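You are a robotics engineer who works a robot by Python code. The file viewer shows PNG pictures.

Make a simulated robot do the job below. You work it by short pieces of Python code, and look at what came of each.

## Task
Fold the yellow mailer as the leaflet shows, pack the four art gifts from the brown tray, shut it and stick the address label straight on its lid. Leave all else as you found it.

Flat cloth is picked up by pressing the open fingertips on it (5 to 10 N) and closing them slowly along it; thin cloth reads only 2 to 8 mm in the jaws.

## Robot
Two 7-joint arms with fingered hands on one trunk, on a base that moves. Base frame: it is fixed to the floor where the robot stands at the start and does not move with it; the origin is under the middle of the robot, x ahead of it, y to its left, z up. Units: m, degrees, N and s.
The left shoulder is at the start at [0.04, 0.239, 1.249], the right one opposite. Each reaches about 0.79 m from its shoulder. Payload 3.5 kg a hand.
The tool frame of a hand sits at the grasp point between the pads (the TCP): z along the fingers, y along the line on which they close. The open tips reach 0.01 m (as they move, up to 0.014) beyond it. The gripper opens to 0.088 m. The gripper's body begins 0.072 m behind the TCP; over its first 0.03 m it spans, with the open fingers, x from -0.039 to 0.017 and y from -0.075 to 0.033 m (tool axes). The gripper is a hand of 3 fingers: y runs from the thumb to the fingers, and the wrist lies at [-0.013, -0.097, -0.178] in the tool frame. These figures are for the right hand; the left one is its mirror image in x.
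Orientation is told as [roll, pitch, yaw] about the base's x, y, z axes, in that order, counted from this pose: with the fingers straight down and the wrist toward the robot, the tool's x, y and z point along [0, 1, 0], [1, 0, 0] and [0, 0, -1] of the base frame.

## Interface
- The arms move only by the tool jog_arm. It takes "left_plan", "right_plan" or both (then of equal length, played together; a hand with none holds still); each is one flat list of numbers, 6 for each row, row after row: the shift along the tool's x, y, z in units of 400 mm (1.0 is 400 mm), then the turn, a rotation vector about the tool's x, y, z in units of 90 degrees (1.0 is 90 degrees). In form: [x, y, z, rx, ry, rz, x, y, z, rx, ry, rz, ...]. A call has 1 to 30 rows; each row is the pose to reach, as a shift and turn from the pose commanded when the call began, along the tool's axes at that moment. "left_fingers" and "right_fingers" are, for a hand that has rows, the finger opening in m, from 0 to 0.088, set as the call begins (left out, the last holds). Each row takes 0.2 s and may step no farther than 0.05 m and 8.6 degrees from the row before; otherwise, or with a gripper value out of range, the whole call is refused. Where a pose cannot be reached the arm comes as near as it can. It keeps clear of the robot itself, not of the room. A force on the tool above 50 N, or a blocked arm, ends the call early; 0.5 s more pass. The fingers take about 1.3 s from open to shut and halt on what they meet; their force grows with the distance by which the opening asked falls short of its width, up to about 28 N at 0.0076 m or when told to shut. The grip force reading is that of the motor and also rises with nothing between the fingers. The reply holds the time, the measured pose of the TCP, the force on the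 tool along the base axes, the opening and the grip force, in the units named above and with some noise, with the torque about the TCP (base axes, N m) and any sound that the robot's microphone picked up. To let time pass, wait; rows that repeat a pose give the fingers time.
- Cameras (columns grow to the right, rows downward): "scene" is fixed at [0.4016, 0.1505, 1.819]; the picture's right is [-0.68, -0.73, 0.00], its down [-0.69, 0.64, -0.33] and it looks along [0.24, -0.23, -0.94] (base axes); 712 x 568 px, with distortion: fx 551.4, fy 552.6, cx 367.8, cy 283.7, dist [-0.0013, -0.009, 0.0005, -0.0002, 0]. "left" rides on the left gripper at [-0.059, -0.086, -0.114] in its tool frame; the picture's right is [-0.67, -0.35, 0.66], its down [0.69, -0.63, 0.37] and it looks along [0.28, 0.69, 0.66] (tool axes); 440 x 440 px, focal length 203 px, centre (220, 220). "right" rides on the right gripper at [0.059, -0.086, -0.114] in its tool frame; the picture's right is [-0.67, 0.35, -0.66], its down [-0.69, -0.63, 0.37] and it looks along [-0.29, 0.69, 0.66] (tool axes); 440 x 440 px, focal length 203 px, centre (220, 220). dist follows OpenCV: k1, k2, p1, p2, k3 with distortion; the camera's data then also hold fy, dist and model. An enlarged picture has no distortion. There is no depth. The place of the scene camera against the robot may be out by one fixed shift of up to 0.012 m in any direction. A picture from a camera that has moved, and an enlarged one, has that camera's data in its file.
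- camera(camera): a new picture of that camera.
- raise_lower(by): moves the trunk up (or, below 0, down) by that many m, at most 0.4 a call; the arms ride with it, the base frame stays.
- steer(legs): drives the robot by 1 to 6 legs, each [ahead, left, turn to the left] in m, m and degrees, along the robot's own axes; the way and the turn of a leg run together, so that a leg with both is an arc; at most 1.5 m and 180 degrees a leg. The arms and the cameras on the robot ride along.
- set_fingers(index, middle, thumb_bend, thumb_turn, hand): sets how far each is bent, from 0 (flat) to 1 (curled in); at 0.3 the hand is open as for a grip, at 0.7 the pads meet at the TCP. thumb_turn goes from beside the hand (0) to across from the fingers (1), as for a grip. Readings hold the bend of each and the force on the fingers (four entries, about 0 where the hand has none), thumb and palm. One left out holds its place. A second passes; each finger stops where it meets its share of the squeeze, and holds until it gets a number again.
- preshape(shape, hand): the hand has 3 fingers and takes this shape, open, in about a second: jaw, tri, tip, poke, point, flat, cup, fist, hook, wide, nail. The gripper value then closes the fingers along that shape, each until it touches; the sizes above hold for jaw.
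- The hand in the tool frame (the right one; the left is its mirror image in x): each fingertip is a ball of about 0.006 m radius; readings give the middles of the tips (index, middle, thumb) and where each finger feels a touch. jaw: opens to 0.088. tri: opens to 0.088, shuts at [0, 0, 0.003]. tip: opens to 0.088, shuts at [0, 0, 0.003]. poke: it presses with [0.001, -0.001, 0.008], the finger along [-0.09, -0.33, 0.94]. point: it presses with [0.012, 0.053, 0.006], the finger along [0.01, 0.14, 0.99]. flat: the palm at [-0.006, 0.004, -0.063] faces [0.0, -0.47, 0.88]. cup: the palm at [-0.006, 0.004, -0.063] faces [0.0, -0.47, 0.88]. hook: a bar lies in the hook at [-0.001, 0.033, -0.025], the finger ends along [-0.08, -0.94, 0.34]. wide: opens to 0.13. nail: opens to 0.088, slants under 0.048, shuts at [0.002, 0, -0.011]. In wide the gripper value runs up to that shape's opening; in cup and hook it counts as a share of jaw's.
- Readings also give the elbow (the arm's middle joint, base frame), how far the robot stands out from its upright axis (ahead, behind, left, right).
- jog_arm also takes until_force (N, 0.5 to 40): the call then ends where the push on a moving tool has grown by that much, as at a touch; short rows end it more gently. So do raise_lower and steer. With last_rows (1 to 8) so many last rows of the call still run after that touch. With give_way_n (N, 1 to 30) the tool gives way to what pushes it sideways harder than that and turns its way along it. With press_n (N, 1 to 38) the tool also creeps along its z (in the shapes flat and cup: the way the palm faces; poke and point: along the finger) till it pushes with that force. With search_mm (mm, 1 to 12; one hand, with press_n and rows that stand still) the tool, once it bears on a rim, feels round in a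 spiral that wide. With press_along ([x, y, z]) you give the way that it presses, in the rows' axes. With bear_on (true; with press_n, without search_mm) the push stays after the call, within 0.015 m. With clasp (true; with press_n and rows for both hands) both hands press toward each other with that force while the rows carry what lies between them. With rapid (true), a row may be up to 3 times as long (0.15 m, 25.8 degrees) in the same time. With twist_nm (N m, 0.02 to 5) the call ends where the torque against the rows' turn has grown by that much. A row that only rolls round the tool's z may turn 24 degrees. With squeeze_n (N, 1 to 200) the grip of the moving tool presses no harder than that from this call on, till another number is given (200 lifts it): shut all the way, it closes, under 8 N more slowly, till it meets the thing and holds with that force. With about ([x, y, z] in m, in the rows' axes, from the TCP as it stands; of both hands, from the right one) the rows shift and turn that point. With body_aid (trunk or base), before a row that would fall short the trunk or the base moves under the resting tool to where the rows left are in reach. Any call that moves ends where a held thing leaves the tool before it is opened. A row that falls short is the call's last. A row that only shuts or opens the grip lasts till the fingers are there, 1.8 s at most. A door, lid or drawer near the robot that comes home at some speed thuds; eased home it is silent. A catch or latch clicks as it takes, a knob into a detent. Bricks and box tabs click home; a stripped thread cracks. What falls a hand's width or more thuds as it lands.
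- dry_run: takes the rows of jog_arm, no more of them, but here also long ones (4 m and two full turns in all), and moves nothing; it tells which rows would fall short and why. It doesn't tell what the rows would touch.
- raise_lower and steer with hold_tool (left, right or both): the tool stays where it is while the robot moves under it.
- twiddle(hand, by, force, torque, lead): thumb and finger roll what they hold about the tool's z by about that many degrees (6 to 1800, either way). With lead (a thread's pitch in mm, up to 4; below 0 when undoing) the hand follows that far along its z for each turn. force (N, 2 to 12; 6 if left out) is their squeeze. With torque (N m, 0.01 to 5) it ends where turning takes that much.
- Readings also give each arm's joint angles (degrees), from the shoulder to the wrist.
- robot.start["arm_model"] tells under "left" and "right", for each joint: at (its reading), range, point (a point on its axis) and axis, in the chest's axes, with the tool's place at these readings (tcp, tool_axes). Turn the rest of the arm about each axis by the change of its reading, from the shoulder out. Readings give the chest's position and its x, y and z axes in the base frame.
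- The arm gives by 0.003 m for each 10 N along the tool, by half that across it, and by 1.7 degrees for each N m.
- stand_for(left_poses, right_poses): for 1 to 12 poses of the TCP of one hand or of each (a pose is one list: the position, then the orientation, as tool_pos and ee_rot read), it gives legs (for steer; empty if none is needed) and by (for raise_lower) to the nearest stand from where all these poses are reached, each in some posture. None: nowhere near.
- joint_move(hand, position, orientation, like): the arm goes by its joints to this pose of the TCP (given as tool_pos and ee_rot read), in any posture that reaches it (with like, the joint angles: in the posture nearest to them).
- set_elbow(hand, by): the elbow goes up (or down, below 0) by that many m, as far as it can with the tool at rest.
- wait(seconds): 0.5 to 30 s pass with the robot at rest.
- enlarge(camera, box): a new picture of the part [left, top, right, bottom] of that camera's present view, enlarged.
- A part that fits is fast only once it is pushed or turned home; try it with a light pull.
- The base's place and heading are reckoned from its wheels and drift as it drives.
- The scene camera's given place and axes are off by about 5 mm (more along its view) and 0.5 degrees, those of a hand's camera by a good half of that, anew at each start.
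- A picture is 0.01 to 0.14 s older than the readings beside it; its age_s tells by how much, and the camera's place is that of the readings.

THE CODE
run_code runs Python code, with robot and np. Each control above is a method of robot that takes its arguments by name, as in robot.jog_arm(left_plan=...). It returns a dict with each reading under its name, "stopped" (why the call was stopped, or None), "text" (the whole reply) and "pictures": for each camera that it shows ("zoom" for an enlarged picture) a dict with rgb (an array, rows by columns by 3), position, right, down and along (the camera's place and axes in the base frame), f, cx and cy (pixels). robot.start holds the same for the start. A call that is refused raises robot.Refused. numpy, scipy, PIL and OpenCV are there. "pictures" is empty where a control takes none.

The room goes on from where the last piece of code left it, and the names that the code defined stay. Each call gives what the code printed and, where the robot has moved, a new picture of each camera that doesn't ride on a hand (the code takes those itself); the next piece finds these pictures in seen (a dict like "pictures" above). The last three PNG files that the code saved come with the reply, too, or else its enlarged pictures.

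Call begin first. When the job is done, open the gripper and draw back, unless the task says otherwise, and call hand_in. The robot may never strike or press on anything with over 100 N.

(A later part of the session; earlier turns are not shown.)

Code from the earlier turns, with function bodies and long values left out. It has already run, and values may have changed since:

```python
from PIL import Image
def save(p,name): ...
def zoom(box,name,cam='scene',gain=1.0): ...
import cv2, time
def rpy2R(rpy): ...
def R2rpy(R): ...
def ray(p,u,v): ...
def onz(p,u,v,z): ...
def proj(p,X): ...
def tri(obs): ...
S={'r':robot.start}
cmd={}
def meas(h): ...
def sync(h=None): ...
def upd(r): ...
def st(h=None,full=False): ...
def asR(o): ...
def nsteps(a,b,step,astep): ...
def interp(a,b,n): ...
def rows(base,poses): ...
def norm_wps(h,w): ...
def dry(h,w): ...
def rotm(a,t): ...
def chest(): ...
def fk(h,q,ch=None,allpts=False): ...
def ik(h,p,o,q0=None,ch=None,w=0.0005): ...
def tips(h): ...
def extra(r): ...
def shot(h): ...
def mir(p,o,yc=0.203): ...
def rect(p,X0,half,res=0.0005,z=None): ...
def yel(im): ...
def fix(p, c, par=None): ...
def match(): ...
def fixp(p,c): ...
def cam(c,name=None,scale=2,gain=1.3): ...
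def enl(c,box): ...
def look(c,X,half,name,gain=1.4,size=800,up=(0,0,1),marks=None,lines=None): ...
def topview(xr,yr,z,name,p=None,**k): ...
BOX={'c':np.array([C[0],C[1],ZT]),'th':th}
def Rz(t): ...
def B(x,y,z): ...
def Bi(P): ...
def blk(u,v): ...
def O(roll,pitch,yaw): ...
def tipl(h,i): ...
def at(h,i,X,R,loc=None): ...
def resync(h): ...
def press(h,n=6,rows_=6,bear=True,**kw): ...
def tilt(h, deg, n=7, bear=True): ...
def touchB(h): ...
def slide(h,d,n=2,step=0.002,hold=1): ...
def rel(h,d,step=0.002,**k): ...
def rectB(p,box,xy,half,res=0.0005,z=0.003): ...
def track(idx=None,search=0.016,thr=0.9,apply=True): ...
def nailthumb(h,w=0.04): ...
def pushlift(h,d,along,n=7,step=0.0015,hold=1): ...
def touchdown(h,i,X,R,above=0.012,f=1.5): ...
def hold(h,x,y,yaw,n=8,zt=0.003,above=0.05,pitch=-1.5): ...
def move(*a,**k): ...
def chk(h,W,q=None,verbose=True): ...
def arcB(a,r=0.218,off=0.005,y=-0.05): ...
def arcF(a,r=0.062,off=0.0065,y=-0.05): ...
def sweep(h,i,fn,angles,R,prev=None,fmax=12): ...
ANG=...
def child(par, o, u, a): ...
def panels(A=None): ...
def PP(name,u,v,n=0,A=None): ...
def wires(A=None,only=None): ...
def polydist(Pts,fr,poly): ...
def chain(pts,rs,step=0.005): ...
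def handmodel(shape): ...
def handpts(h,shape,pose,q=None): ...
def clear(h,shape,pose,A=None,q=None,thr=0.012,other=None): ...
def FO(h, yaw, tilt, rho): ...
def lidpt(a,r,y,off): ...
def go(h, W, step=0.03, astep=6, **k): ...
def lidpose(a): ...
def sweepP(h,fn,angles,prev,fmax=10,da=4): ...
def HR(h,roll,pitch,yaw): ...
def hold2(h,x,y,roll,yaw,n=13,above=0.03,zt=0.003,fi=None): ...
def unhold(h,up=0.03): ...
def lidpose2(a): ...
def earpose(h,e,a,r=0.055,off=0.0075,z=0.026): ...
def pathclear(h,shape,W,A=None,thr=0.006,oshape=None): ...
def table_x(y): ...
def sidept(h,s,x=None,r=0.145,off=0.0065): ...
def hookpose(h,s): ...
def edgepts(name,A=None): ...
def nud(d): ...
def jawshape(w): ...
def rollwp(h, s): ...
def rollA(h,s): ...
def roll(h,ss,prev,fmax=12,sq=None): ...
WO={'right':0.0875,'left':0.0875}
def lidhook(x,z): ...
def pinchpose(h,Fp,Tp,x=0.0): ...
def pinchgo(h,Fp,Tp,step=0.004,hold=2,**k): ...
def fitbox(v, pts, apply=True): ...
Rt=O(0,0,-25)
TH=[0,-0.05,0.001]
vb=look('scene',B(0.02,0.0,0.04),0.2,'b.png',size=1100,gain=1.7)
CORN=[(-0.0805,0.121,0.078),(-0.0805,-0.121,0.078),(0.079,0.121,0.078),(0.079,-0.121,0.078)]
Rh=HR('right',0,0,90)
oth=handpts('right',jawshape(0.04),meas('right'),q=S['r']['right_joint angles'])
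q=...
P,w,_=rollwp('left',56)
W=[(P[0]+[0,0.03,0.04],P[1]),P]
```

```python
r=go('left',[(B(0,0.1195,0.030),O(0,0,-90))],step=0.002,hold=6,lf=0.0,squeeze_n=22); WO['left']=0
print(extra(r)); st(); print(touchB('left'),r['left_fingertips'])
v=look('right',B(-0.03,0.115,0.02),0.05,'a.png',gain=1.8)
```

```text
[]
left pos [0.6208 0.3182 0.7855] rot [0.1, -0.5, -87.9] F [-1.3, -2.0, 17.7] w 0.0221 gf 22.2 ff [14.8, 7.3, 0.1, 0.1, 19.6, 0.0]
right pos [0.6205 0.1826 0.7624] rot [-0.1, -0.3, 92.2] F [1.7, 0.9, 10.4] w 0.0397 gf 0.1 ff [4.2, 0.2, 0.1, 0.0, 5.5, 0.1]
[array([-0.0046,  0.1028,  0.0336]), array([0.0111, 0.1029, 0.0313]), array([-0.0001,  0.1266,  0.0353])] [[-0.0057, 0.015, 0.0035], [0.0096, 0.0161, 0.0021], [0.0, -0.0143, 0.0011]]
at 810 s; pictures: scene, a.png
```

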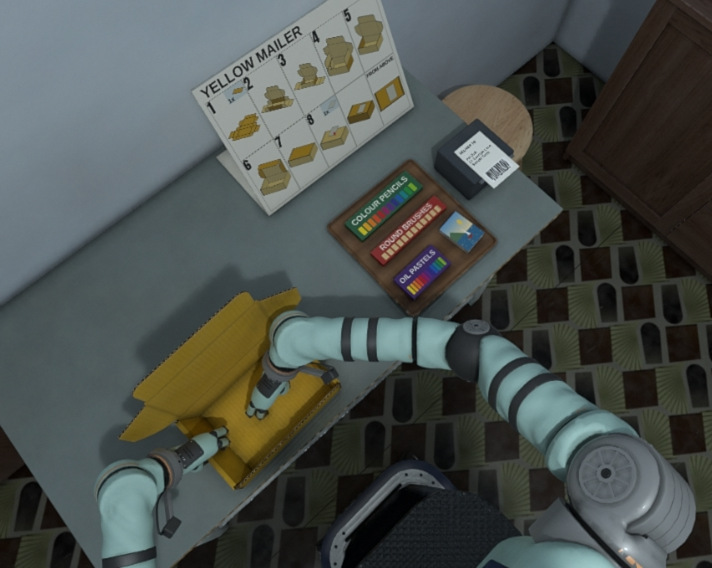

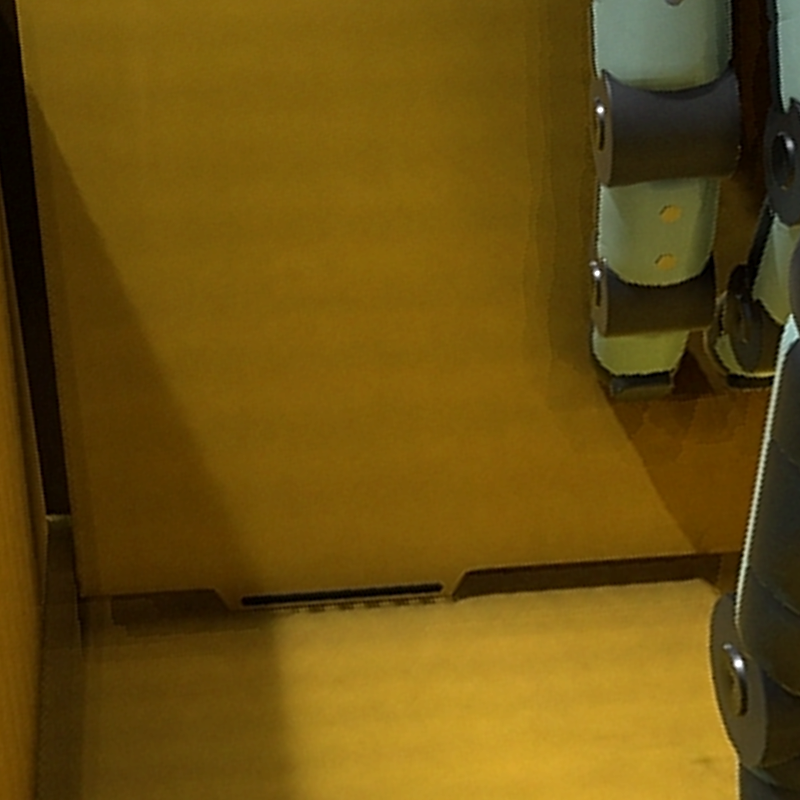

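```python
for i in range(7):
    r=move(left=(cmd['left'][0]+[0,0,0.002],None),step=0.001,hold=2,quiet=True)
    print(Bi(meas('left')[0]),r['left_force'],r['left_finger forces'],r['left_gripper_width'],touchB('left'),r['right_force'],extra(r))
    if r['left_force'][2]<-5 or r['left_gripper_width']<0.012 or extra(r): break
v=look('right',B(-0.03,0.115,0.02),0.05,'a.png',gain=1.8)
v=look('left',B(-0.03,0.12,0.07),0.06,'b.png',gain=1.6)
```

```text
[0.0002 0.116  0.0367] [-1.3, -2.0, 14.1] [14.6, 6.7, 0.0, 0.0, 18.4, 0.1] 0.0221 [array([-0.0045,  0.1038,  0.0332]), array([0.0108, 0.1029, 0.0317]), array([0.0011, 0.1266, 0.0359])] [1.1, 0.5, 8.4] []
[0.001  0.1167 0.0372] [1.9, -0.6, 7.9] [12.2, 5.4, 0.1, 0.0, 16.9, 0.1] 0.0219 [array([-0.004 ,  0.1048,  0.0349]), array([0.0105, 0.1045, 0.0349]), array([0.0018, 0.1262, 0.0356])] [0.1, 0.6, 11.3] []
[0.0013 0.1172 0.0372] [0.1, -1.0, 6.3] [11.8, 4.9, 0.0, 0.1, 16.4, 0.0] 0.0212 [array([-0.0039,  0.1056,  0.0341]), array([0.0107, 0.1064, 0.0353]), array([0.0021, 0.126 , 0.0368])] [0.9, 0.0, 7.7] []
[0.0017 0.1183 0.0359] [2.6, 2.3, 1.7] [10.2, 4.2, 0.0, 0.0, 16.6, 0.0] 0.017 [array([-0.0052,  0.1107,  0.0336]), array([0.0105, 0.1106, 0.035 ]), array([0.0011, 0.127 , 0.0349])] [-0.8, 0.5, 11.8] []
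[-0.0006  0.1191  0.0395] [2.0, 2.5, 0.4] [11.3, 4.4, 0.0, 0.0, 17.6, 0.0] 0.0097 [array([-0.0094,  0.1149,  0.0379]), array([0.0082, 0.1164, 0.039 ]), array([-0.0011,  0.1254,  0.0379])] [-2.3, -0.4, 12.2] []
at 815 s; pictures: scene, a.png, b.png
```

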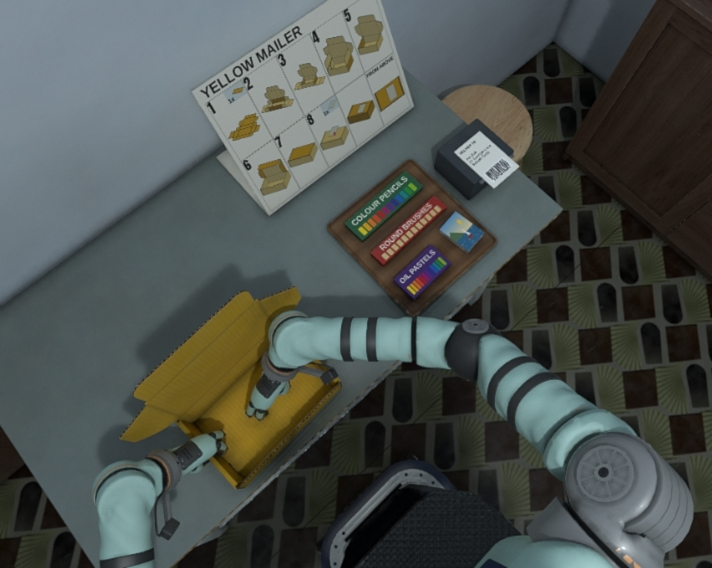

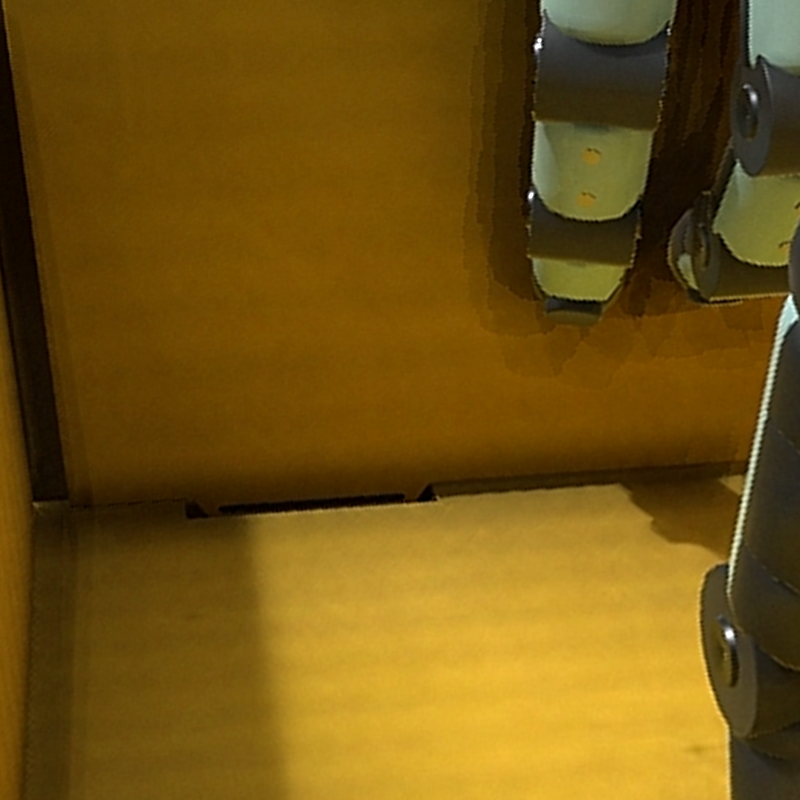

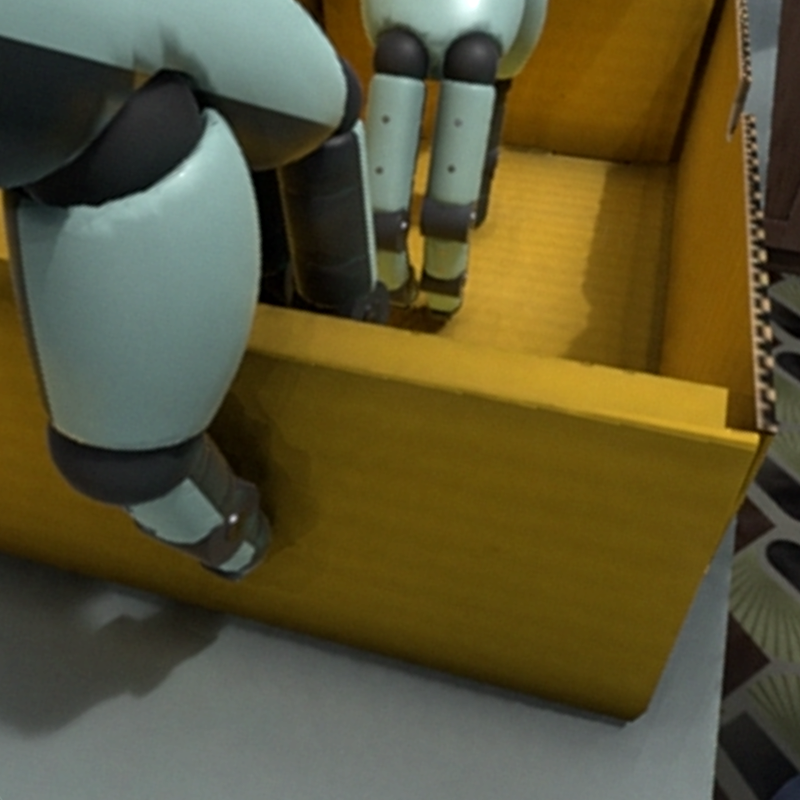

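```python
ANG.update(sideL=90,sp1L=78,sp2L=102,efL=90,ebL=90)
r=move(left=(cmd['left'][0]+[0,0,-0.002],None),step=0.001,hold=2,quiet=True)
unhold('right',0.10)
upd(robot.preshape(shape='poke',hand='right')); sync('right')
Rp=O(0,-10,80)
oth=handpts('left',jawshape(0.01),meas('left'),q=S['r']['left_joint angles'])
P=at('right',0,B(-0.047,0.1165,0.089),Rp); q,e,ea=ik('right',*P); print(np.round(q),e,clear('right','poke',P,q=q,other=oth))
P=at('right',0,B(-0.047,0.1165,0.10),Rp)
W=[(B(-0.035,0.04,0.11),Rp),P]; print(pathclear('right','poke',W,oshape=jawshape(0.01))); go('right',W,step=0.015); sync('right')
go('right',[at('right',0,B(-0.047,0.1165,0.094),Rp)],step=0.004); print(Bi(tips('right')[0]),touchB('left'))
mk=[B(-0.047,0.1155,0.082),B(-0.047,0.125,0.079),tips('right')[0]]
v=look('right',B(-0.047,0.119,0.082),0.03,'a.png',gain=1.7,marks=mk)
v=look('left',B(-0.047,0.119,0.082),0.03,'b.png',gain=1.7,marks=mk)
```

```text
!! off right 0.0051 0.1
[ 55.  19. -64.  84.  80. -51.  -6.] 1.4808963567202855e-06 [(3, 'index', 'inL'), (3, 'index', 'spL'), (9, 'index', 'sideL'), (10, 'index', 'efL'), (11, 'middle', 'o_thumb'), (12, 'middle', 'o_palm')]
{(1, 'middle', 'o_palm'): 10, (1, 'middle', 'o_thumb'): 11}
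[-0.0476  0.117   0.0934] [array([-0.0003,  0.1126,  0.0348]), array([0.0102, 0.1116, 0.0372]), array([0.0022, 0.1224, 0.0369])]
at 824 s; pictures: scene, a.png, b.png
```

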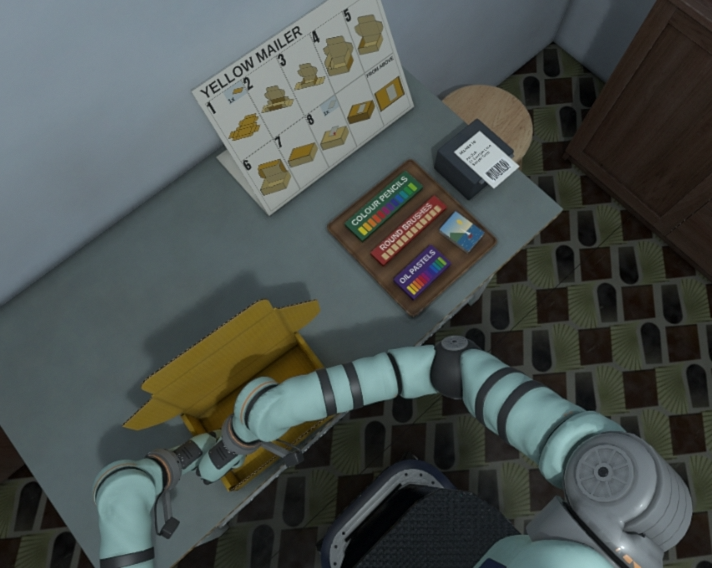

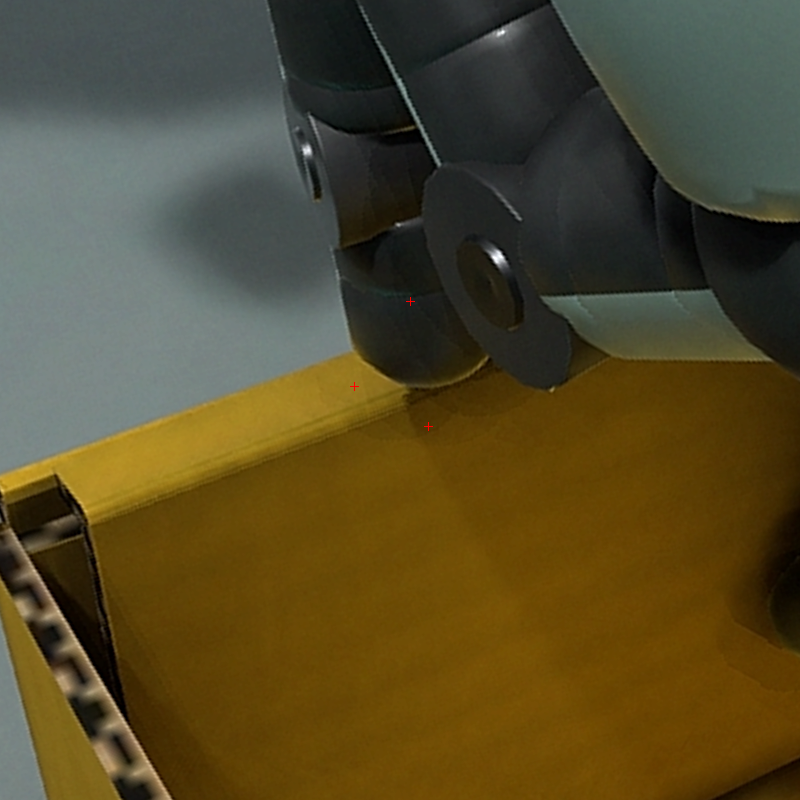

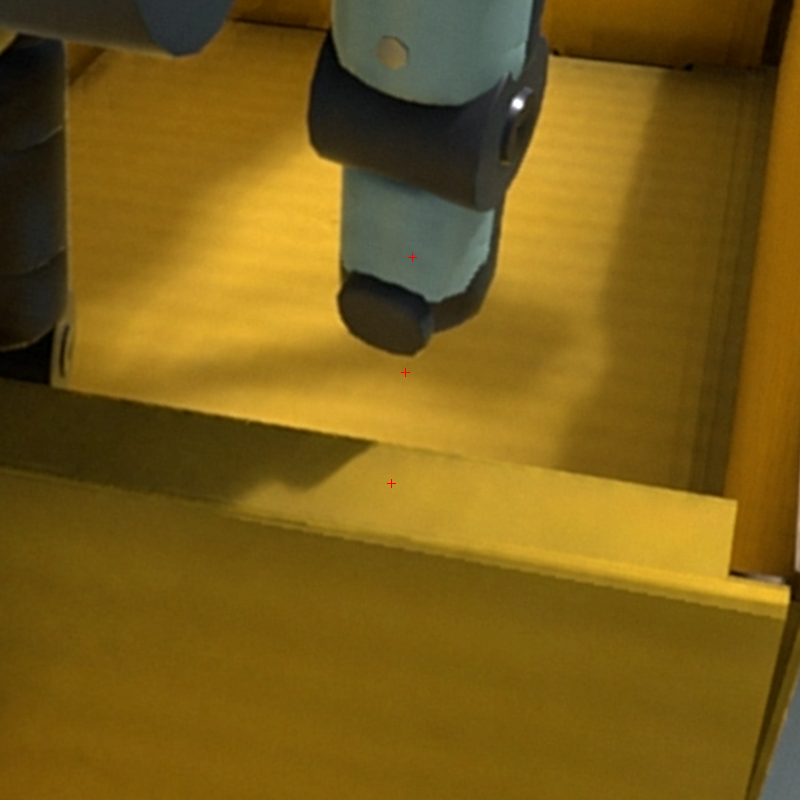

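```python
va=look('right',B(-0.047,0.119,0.082),0.03,'a.png',gain=1.7); vl=look('left',B(-0.047,0.119,0.082),0.03,'b.png',gain=1.7)
X,e=tri([(va,86,508),(vl,737,500)]); print(Bi(X),e)
X2=onz(vl,100,394,X[2]); print(Bi(X2))
a=Bi(X);b=Bi(X2); yr=a[1]+(b[1]-a[1])*(-0.047-a[0])/(b[0]-a[0]); print(yr)
go('right',[at('right',0,B(-0.047,yr+0.0005,0.093),Rp)],step=0.004)
r=move(left=(None,None),hold=3,lf=0.0,squeeze_n=9); print(touchB('left'))
r=move(right=(cmd['right'][0]+[0,0,-0.012],None),step=0.0015,until_force=3,quiet=True); print(Bi(tips('right')[0]),touchB('right'),r['right_force'])
for i in range(9):
    r=move(right=(cmd['right'][0]+Rz(BOX['th'])@[0,-0.0004,-0.002],None),step=0.001,hold=2,quiet=True)
    print(Bi(tips('right')[0]),touchB('right'),r['right_force'],r['left_force'],r['left_finger forces'],r['left_gripper_width'],extra(r))
    if r['right_force'][2]>28 or extra(r) or Bi(tips('right')[0])[2]<0.081: break
v=look('right',B(-0.04,0.12,0.01),0.04,'a.png',gain=2.0)
v=look('left',B(-0.045,0.122,0.082),0.04,'b.png',gain=1.7)
```

```text
[-0.0713  0.1252  0.0801] [0.00047683676027848547, 0.00047683676027831303]
[-0.0235  0.1185  0.0801]
0.12175229857307371
left pos [0.6211 0.3197 0.7869] rot [-0.1, -0.3, -88.0] F [-0.1, 0.8, 2.7] w 0.0108 gf 9.4 ff [3.2, 3.6, 0.0, 0.0, 7.2, 0.0]
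[array([-0.005 ,  0.1148,  0.0356]), array([0.011 , 0.112 , 0.0366]), array([0.0013, 0.123 , 0.0363])]
  >> heard: click, click
[-0.0465  0.1222  0.0847] [array([-0.0475,  0.1249,  0.0807]), None, None] [0.9, -0.6, 2.5]
[-0.0462  0.1236  0.0857] [array([-0.0479,  0.1265,  0.0793]), None, None] [0.7, 0.9, 6.3] [0.7, 0.2, 1.9] [3.1, 3.3, 0.0, 0.0, 7.1, 0.1] 0.0105 []
[-0.0465  0.1216  0.0862] [array([-0.0479,  0.1268,  0.0787]), None, None] [0.2, 1.1, 9.9] [0.3, 0.1, 1.7] [3.0, 3.3, 0.0, 0.0, 6.9, 0.0] 0.0105 []
[-0.0477  0.1223  0.0848] [array([-0.0485,  0.1269,  0.0791]), None, None] [2.1, 1.6, 10.8] [1.0, -0.4, 1.3] [3.1, 3.3, 0.0, 0.0, 6.6, 0.0] 0.0105 []
[-0.0459  0.1224  0.0849] [array([-0.0467,  0.1265,  0.0788]), None, None] [-0.3, 0.6, 16.6] [2.3, 0.6, 1.1] [2.8, 3.0, 0.0, 0.1, 7.0, 0.1] 0.0105 []
[-0.0452  0.1237  0.085 ] [array([-0.0467,  0.1278,  0.0794]), None, None] [-2.0, -0.7, 22.5] [2.6, 0.7, 1.0] [2.8, 2.8, 0.0, 0.1, 7.2, 0.0] 0.0105 []
[-0.0453  0.1233  0.0849] [array([-0.0465,  0.1268,  0.0798]), None, None] [-0.5, 0.2, 27.1] [3.3, 0.5, 1.2] [2.8, 2.8, 0.0, 0.1, 7.1, 0.0] 0.0105 []
!! off right 0.014 1.0
[-0.0454  0.1233  0.0851] [array([-0.0467,  0.1263,  0.0788]), None, None] [0.5, 1.4, 31.3] [1.5, 0.6, 0.2] [3.2, 3.0, 0.0, 0.0, 6.5, 0.0] 0.0105 []
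at 837 s; pictures: scene, a.png, b.png
```

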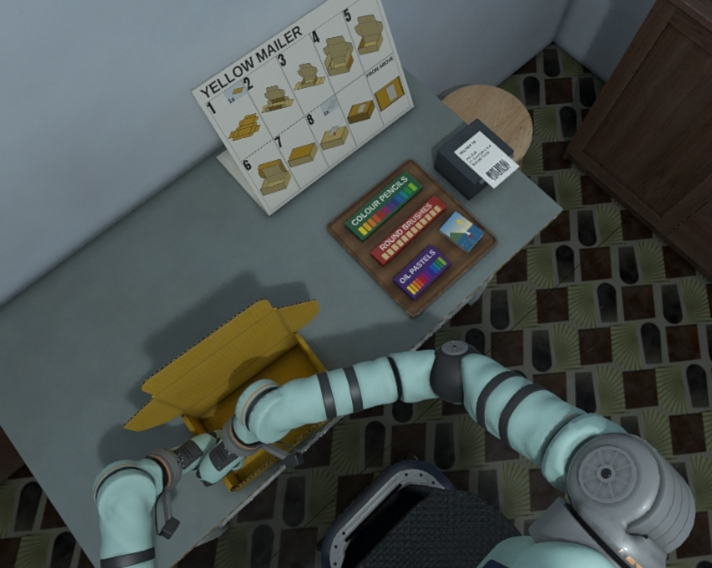

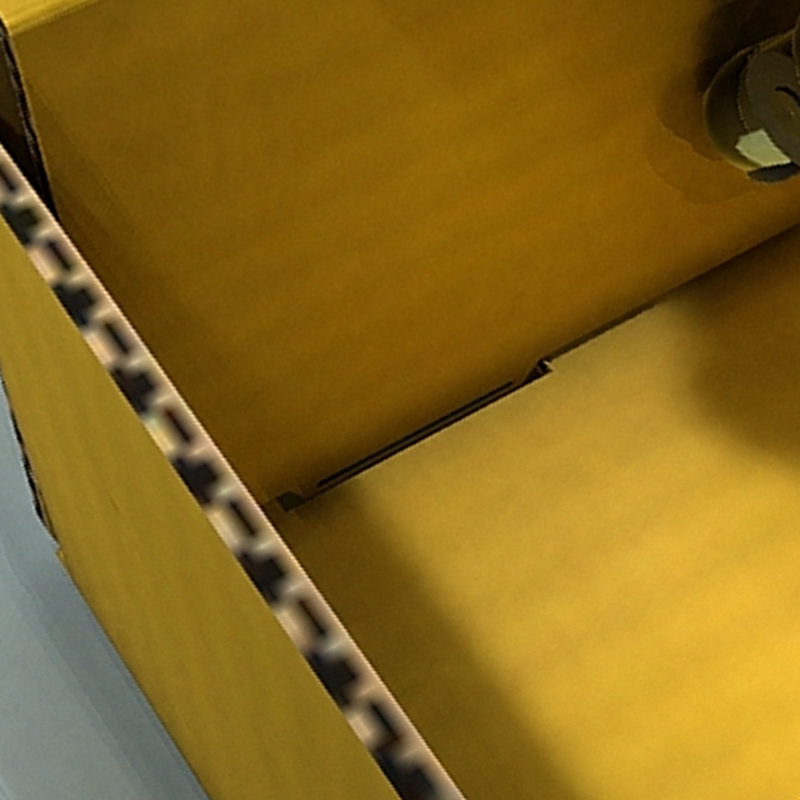

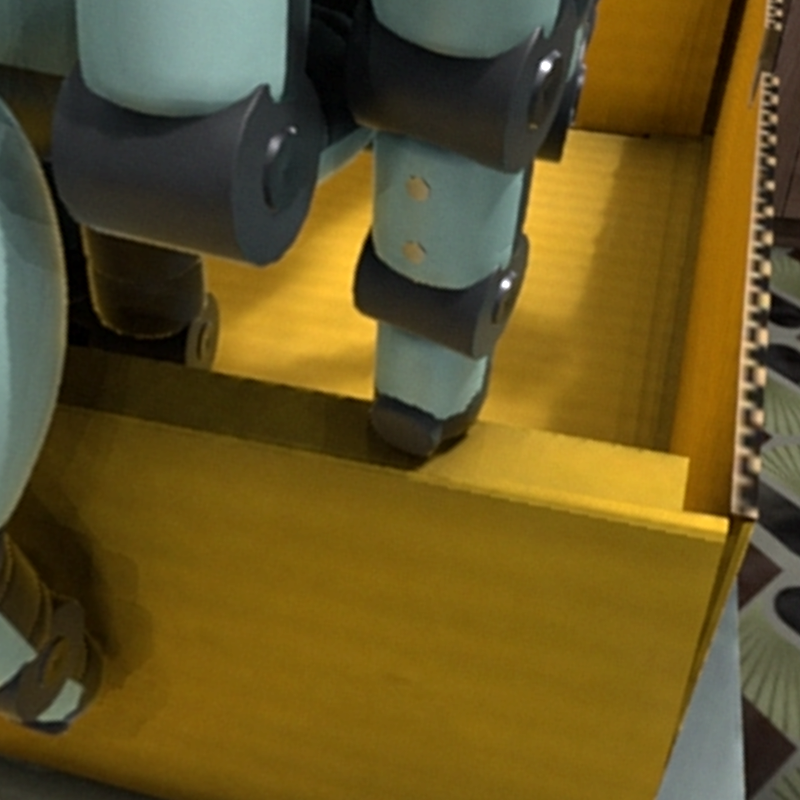

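```python
p,R=cmd['right']; move(right=(p+[0,0,0.03],None),step=0.005,quiet=True); sync('right')
go('right',[(B(-0.03,0.0,0.13),O(0,0,85)),(B(-0.04,-0.25,0.18),O(0,0,80))])
r=move(left=(None,None),hold=4,lf=0.035,squeeze_n=200); WO['left']=0.035; sync('left')
go('left',[(cmd['left'][0]+[0,0,0.075],None)],step=0.015)
go('left',[(cmd['left'][0]+[-0.03,0.14,0.04],None)])
ANG.update(sp1L=90,sp2L=90)
vb=look('scene',B(0.02,0.0,0.04),0.2,'b.png',size=1100,gain=1.7)
```

```text
!! off right 0.0142 1.0
left pos [0.6208 0.3212 0.7881] rot [-0.1, -0.2, -87.8] F [-0.2, -0.2, 0.0] w 0.0359 gf 0.0 ff [0.0, 0.0, 0.0, 0.0, 0.0, 0.2]
at 848 s; pictures: scene, b.png
```

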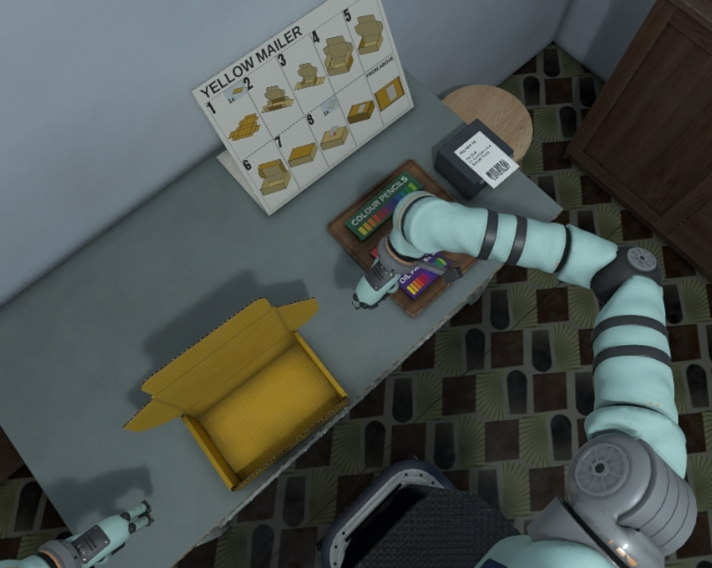

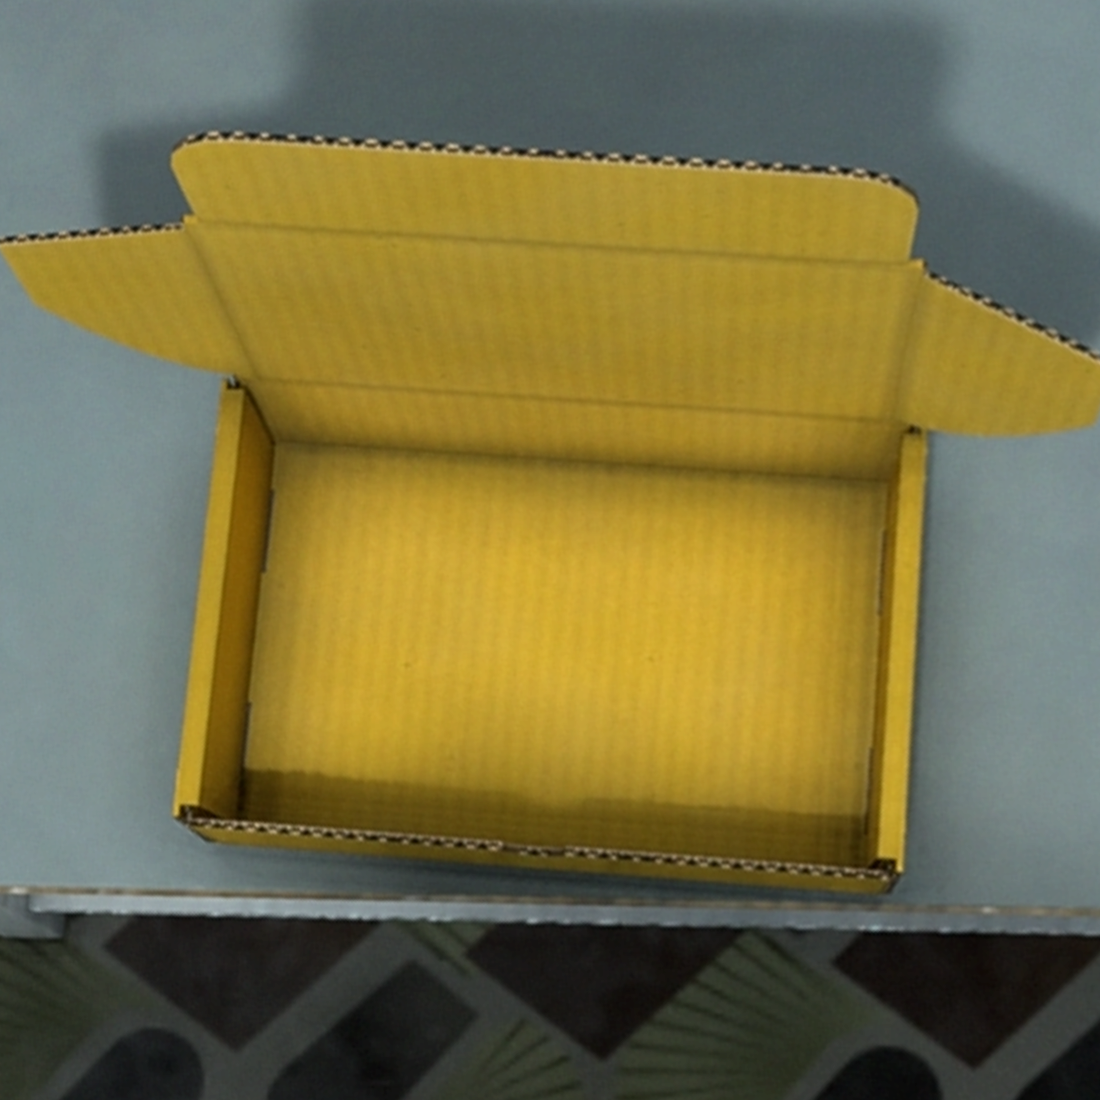

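```python
print(BOX); print(ANG); print(CORN)
print(fitbox(vb,[(c,*u) for c,u in zip(CORN,[(182,819),(894,874),(230,382),(918,430)])]))
print(BOX)
st('left',True); st('right',True)
```

```text
{'c': array([0.6247, 0.2025, 0.749 ]), 'th': np.float64(0.03728185496708346)}
{'front': 88, 'back': 89.5, 'lid': -1, 'tuck': 0, 'dustL': 0, 'dustR': 17, 'efL': 90, 'efR': 90, 'ebL': 90, 'ebR': 90, 'sideL': 90, 'sideR': 90, 'sp1L': 90, 'sp1R': 90, 'sp2L': 90, 'sp2R': 90}
[(-0.0805, 0.121, 0.078), (-0.0805, -0.121, 0.078), (0.079, 0.121, 0.078), (0.079, -0.121, 0.078)]
fit [0.6107 0.2001] -4.789960085900043 [-0.0014 -0.0011 -0.0012  0.0017  0.0008 -0.0017  0.0017  0.001 ]
None
{'c': array([0.6107, 0.2001, 0.749 ]), 'th': np.float64(-0.08360057453806617)}
left pos [0.5914 0.4617 0.9011] rot [-0.1, -0.3, -87.8] F [0.3, -0.1, 0.6] w 0.0359 gf 0.0 ff [0.0, 0.0, 0.0, 0.0, 0.0, 0.1]
    joints [31.0, 56.3, -22.6, 96.7, 122.7, -94.9, -32.5] elbow [0.3335, 0.6665, 1.0546] tips [[-0.0048, 0.0236, 0.0025], [0.0087, 0.0246, 0.0022], [0.0004, -0.0239, 0.0017]]
right pos [ 0.5939 -0.0476  0.9283] rot [0.0, 0.2, 82.4] F [-0.6, 1.0, 0.2] w 0.0 gf 0.0 ff [0.1, 0.1, 0.0, 0.0, 0.1, 0.0]
    joints [38.2, 65.0, -33.7, 101.5, 122.9, -81.4, -28.7] elbow [0.3405, -0.2877, 1.0986] tips [[0.0021, 0.0006, 0.0024], [-0.0078, -0.0033, -0.04], [0.0058, -0.0032, -0.0332]]
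at 848 s; pictures: none, as the robot has not moved
```

```python
ps=cam('scene','scene.png')
```

```text
at 848 s; pictures: scene.png
```

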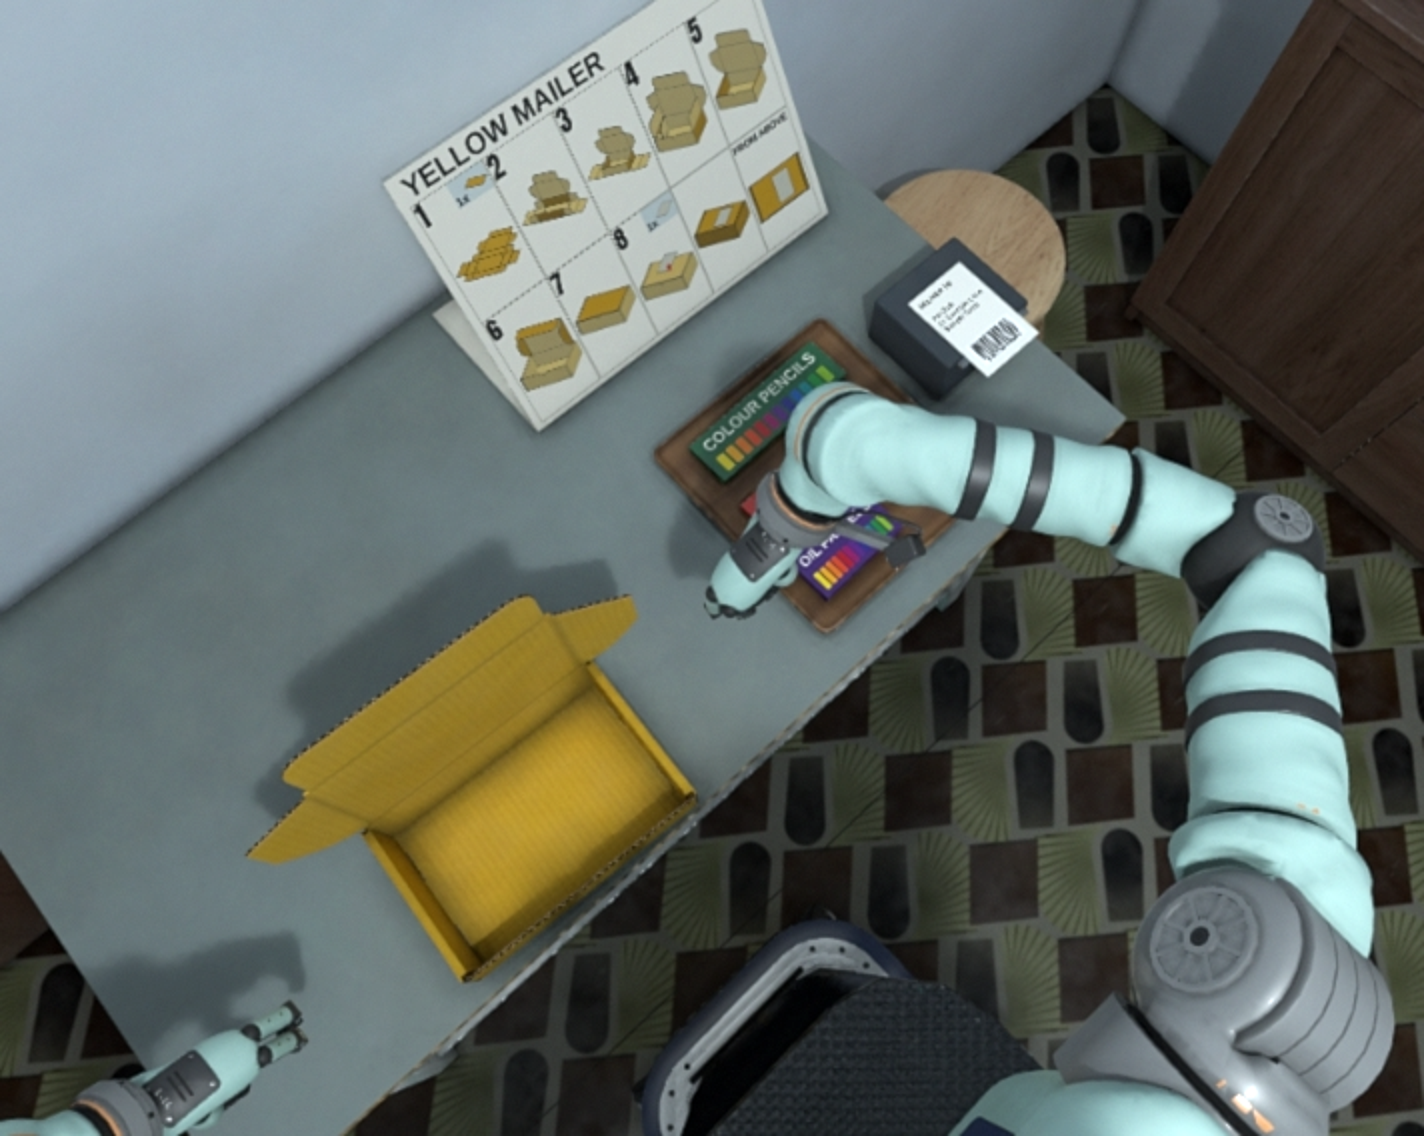

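```python
p=enl('scene',[235,130,345,215]); Image.fromarray(p['rgb']).save('l1.png')
p=enl('scene',[310,55,420,155]); Image.fromarray(p['rgb']).save('l2.png')
print(p['rgb'].shape)
```

```text
(571, 712, 3)
at 848 s; pictures: l1.png, l2.png
```

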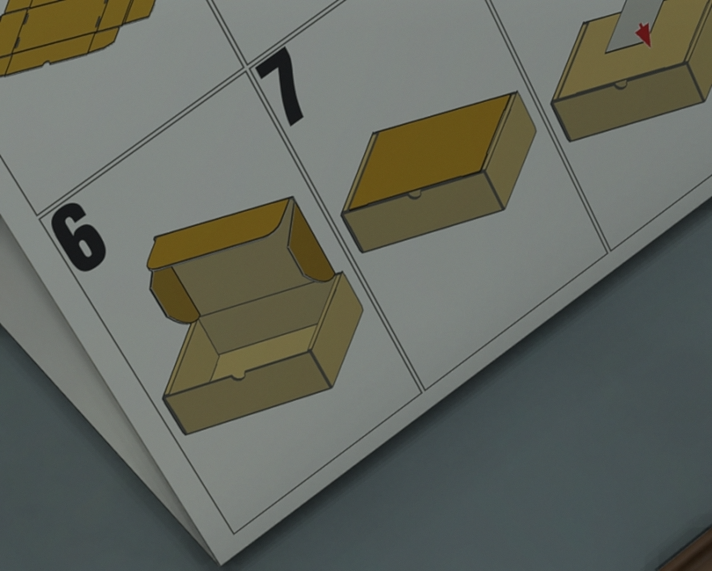

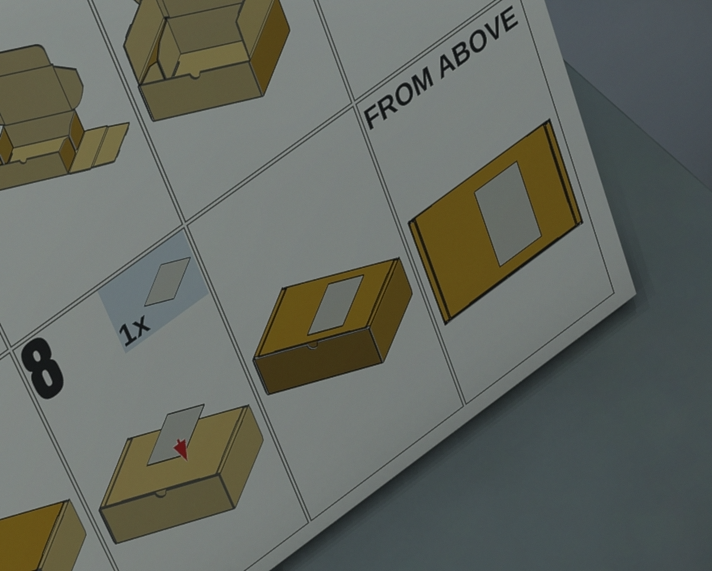

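```python
p=enl('scene',[366,68,412,118]); im=np.clip(p['rgb'].astype(float)*1.8,0,255).astype(np.uint8); Image.fromarray(im).save('l1.png'); pl1=p
p=enl('scene',[315,95,380,152]); im=np.clip(p['rgb'].astype(float)*1.8,0,255).astype(np.uint8); Image.fromarray(im).save('l2.png'); pl2=p
print(pl1['rgb'].shape,pl2['rgb'].shape)
```

```text
(571, 712, 3) (571, 712, 3)
at 848 s; pictures: l1.png, l2.png
```

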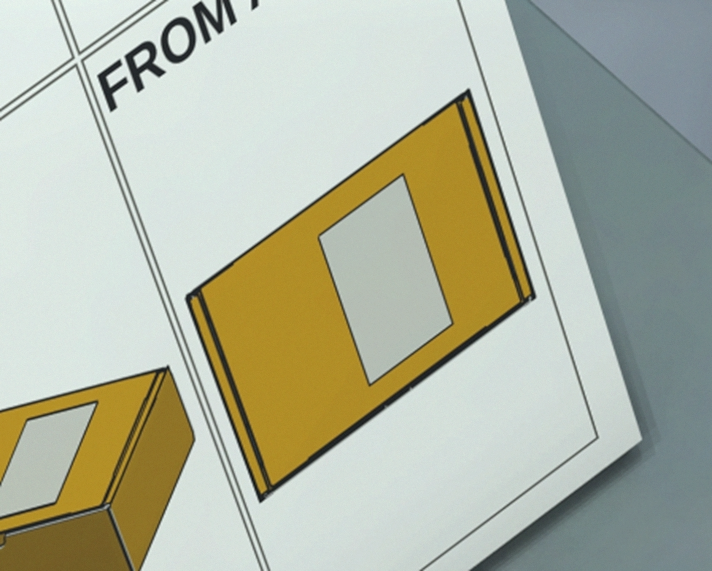

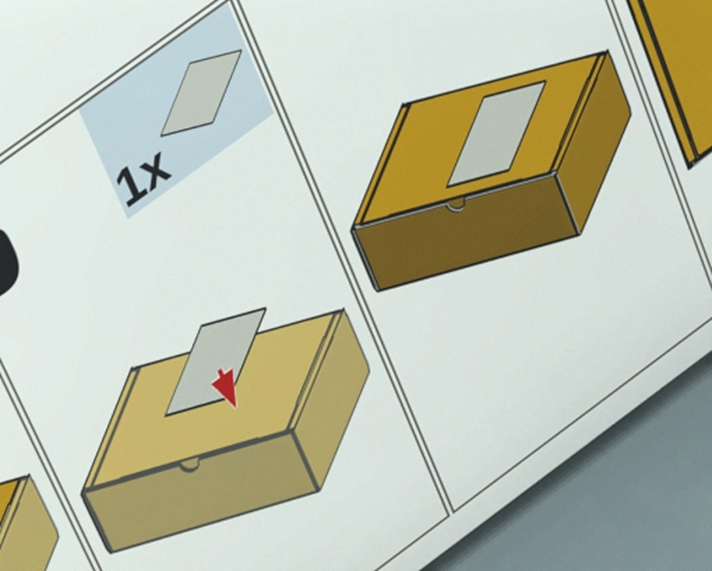

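```python
src=np.float32([(187,298),(469,91),(535,297),(261,501)]); dst=np.float32([(0.079,0.1235),(0.079,-0.1235),(-0.079,-0.1235),(-0.079,0.1235)])
Hh=cv2.getPerspectiveTransform(src,dst)
Lc=cv2.perspectiveTransform(np.float32([[(318,237),(404,174),(453,324),(370,385),(398,398)]]),Hh)[0]; print(Lc.round(4),Lc[:4].mean(0).round(4))
print(S['r']['chest'] if 'chest' in S['r'] else [k for k in S['r'].keys()])
print(S['r']['text'])
```

```text
[[ 0.0578  0.0179]
 [ 0.0576 -0.0578]
 [-0.0575 -0.0572]
 [-0.0571  0.0173]
 [-0.0784  0.0004]] [ 0.0002 -0.0199]
['stopped', 'text', 'time', 'left_tool_pos', 'left_ee_rot', 'left_force', 'left_torque', 'left_gripper_width', 'left_gripper_force', 'left_shape', 'left_bend', 'left_finger forces', 'left_fingertips', 'left_joint angles', 'left_elbow', 'right_tool_pos', 'right_ee_rot', 'right_force', 'right_torque', 'right_gripper_width', 'right_gripper_force', 'right_shape', 'right_bend', 'right_finger forces', 'right_fingertips', 'right_joint angles', 'right_elbow', "left joints allow a turn about the tool's z of", 'trunk travel left (down, up)', 'robot x, y, heading', 'stands out', 'chest position', 'chest axes', 'pictures']
time: 847.9
left_tool_pos: [0.5914, 0.4617, 0.9011]
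left_ee_rot: [-0.1, -0.3, -87.8]
left_force: [0.3, -0.1, 0.6]
left_torque: [0.01, 0.05, -0.03]
left_gripper_width: 0.0359
left_gripper_force: 0.0
left_shape: jaw
left_bend: [0.54, 0.54, 0.54, 1.0]
left_finger forces: [0.0, 0.0, 0.0, 0.0, 0.0, 0.1]
left_fingertips: [[-0.0048, 0.0236, 0.0025], [0.0087, 0.0246, 0.0022], [0.0004, -0.0239, 0.0017]]
left_joint angles: [31.0, 56.3, -22.6, 96.7, 122.7, -94.9, -32.5]
left_elbow: [0.3335, 0.6665, 1.0546]
right_tool_pos: [0.5939, -0.0476, 0.9283]
right_ee_rot: [0.0, 0.2, 82.4]
right_force: [-0.6, 1.0, 0.2]
right_torque: [-0.01, 0.04, 0.03]
right_gripper_width: 0.0
right_gripper_force: 0.0
right_shape: poke
right_bend: [0.71, 0.93, 1.0, 1.0]
right_finger forces: [0.1, 0.1, 0.0, 0.0, 0.1, 0.0]
right_fingertips: [[0.0021, 0.0006, 0.0024], [-0.0078, -0.0033, -0.04], [0.0058, -0.0032, -0.0332]]
right_joint angles: [38.2, 65.0, -33.7, 101.5, 122.9, -81.4, -28.7]
right_elbow: [0.3405, -0.2877, 1.0986]
left joints allow a turn about the tool's z of: [210.0, -140.0]
trunk travel left (down, up): [-0.274, 0.181]
robot x, y, heading: [0.1457, 0.2018, -0.2]
stands out: [0.507, 0.263, 0.547, 0.561]
chest position: [0.1499, 0.1998, 1.1987]
chest axes: [[0.996, -0.0031, -0.0897], [0.0031, 1.0, -0.0003], [0.0897, 0.0, 0.996]]
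at 848 s; pictures: none, as the robot has not moved
```

```python
LABEL_Y=-0.020
sync('right'); sync('left')
W=[(np.array([0.56,-0.16,0.93]),rpy2R([0,0,40])),(np.array([0.52,-0.30,0.90]),rpy2R([0,0,0]))]
chk('right',W)
go('right',W)
r=upd(robot.preshape(shape='jaw',hand='right')); sync('right'); st('right',True)
pt=topview((0.53,0.86),(-0.42,-0.08),0.772,'t.png',res=0.0004,grid=0.05)
pr=cam('right','r.png')
```

```text
[ 0.56 -0.16  0.93] [  7.  81. -12. 113. 103. -56.  -3.] 0.0 0.0
[ 0.52 -0.3   0.9 ] [-26. 103.  -6. 109.  70. -20.  42.] 0.0 0.0
right pos [ 0.5197 -0.3017  0.899 ] rot [0.2, 0.1, -0.3] F [0.6, 0.0, -0.2] w 0.0781 gf 0.1 ff [0.0, 0.1, 0.0, 0.0, 0.0, 0.0]
    joints [-30.0, 98.6, 2.3, 109.5, 74.1, -25.4, 37.7] elbow [0.1835, -0.3376, 1.2392] tips [[0.0046, 0.0452, 0.0036], [-0.0094, 0.0433, 0.003], [-0.0001, -0.0475, 0.002]]
at 853 s; pictures: scene, t.png, r.png
```

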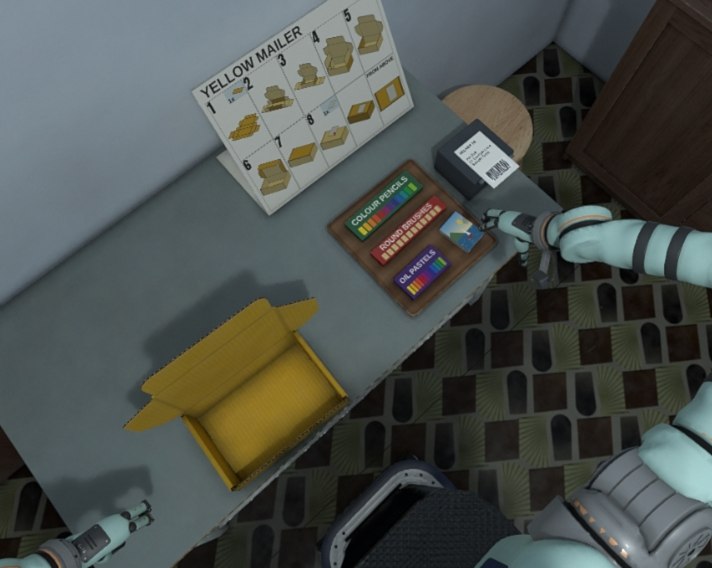

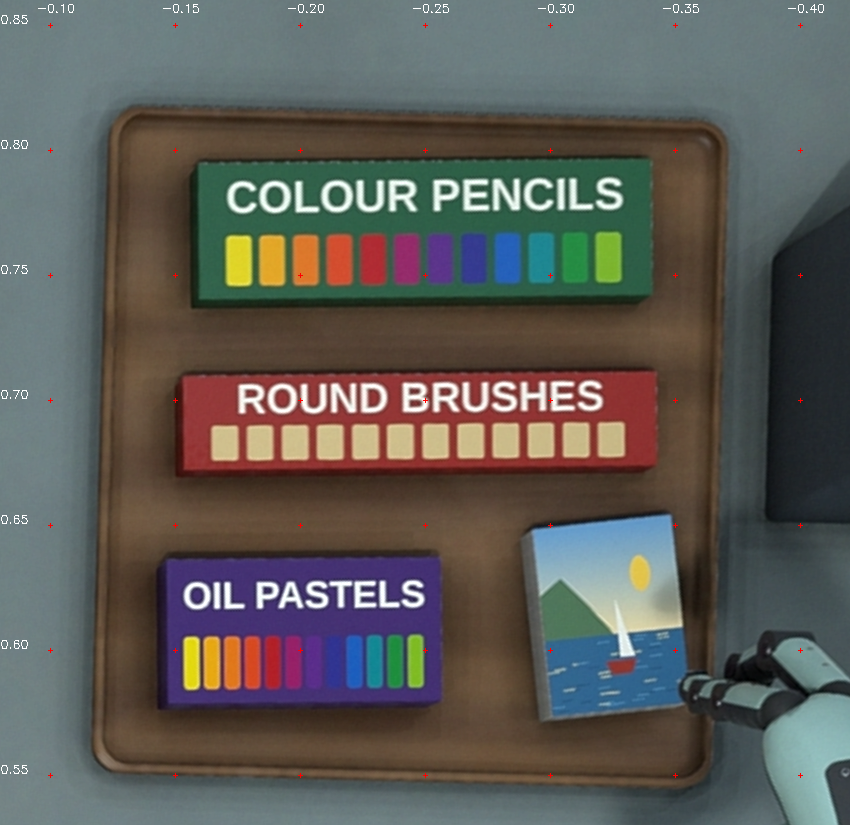

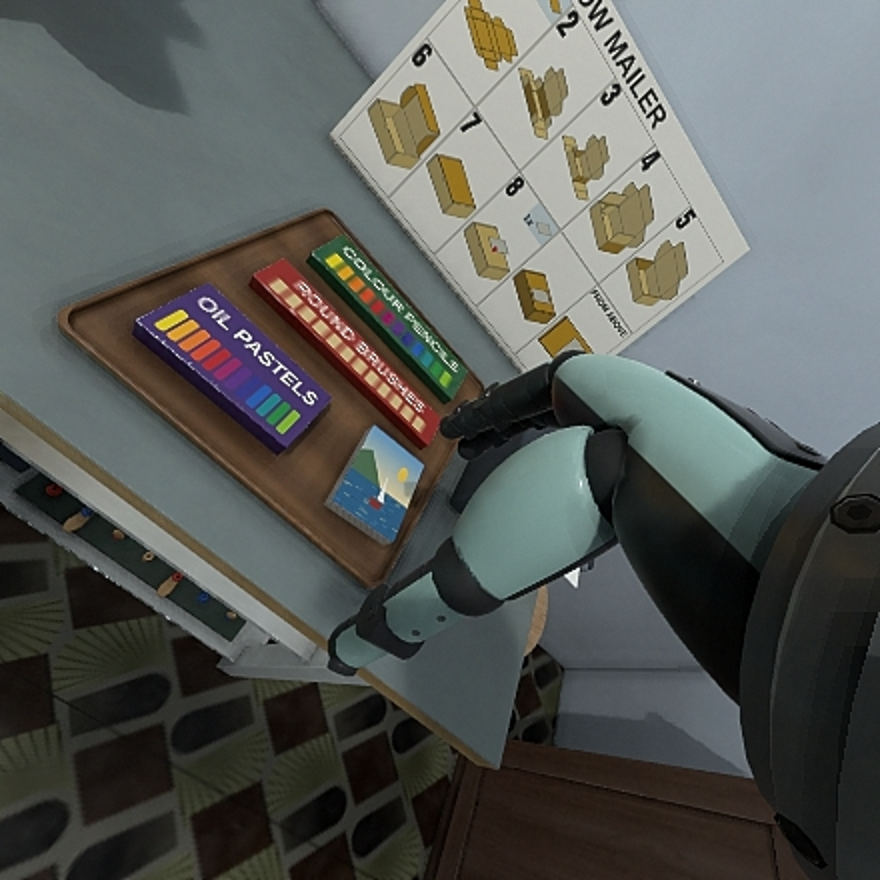

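```python
v1=look('right',[0.62,-0.25,0.765],0.12,'r1.png',gain=1.3,size=1000)
v2=look('right',[0.73,-0.245,0.765],0.115,'r2.png',gain=1.3,size=1000)
vs=look('scene',[0.68,-0.245,0.77],0.15,'s1.png',gain=1.4,size=1000)
```

```text
at 853 s; pictures: r1.png, r2.png, s1.png
```

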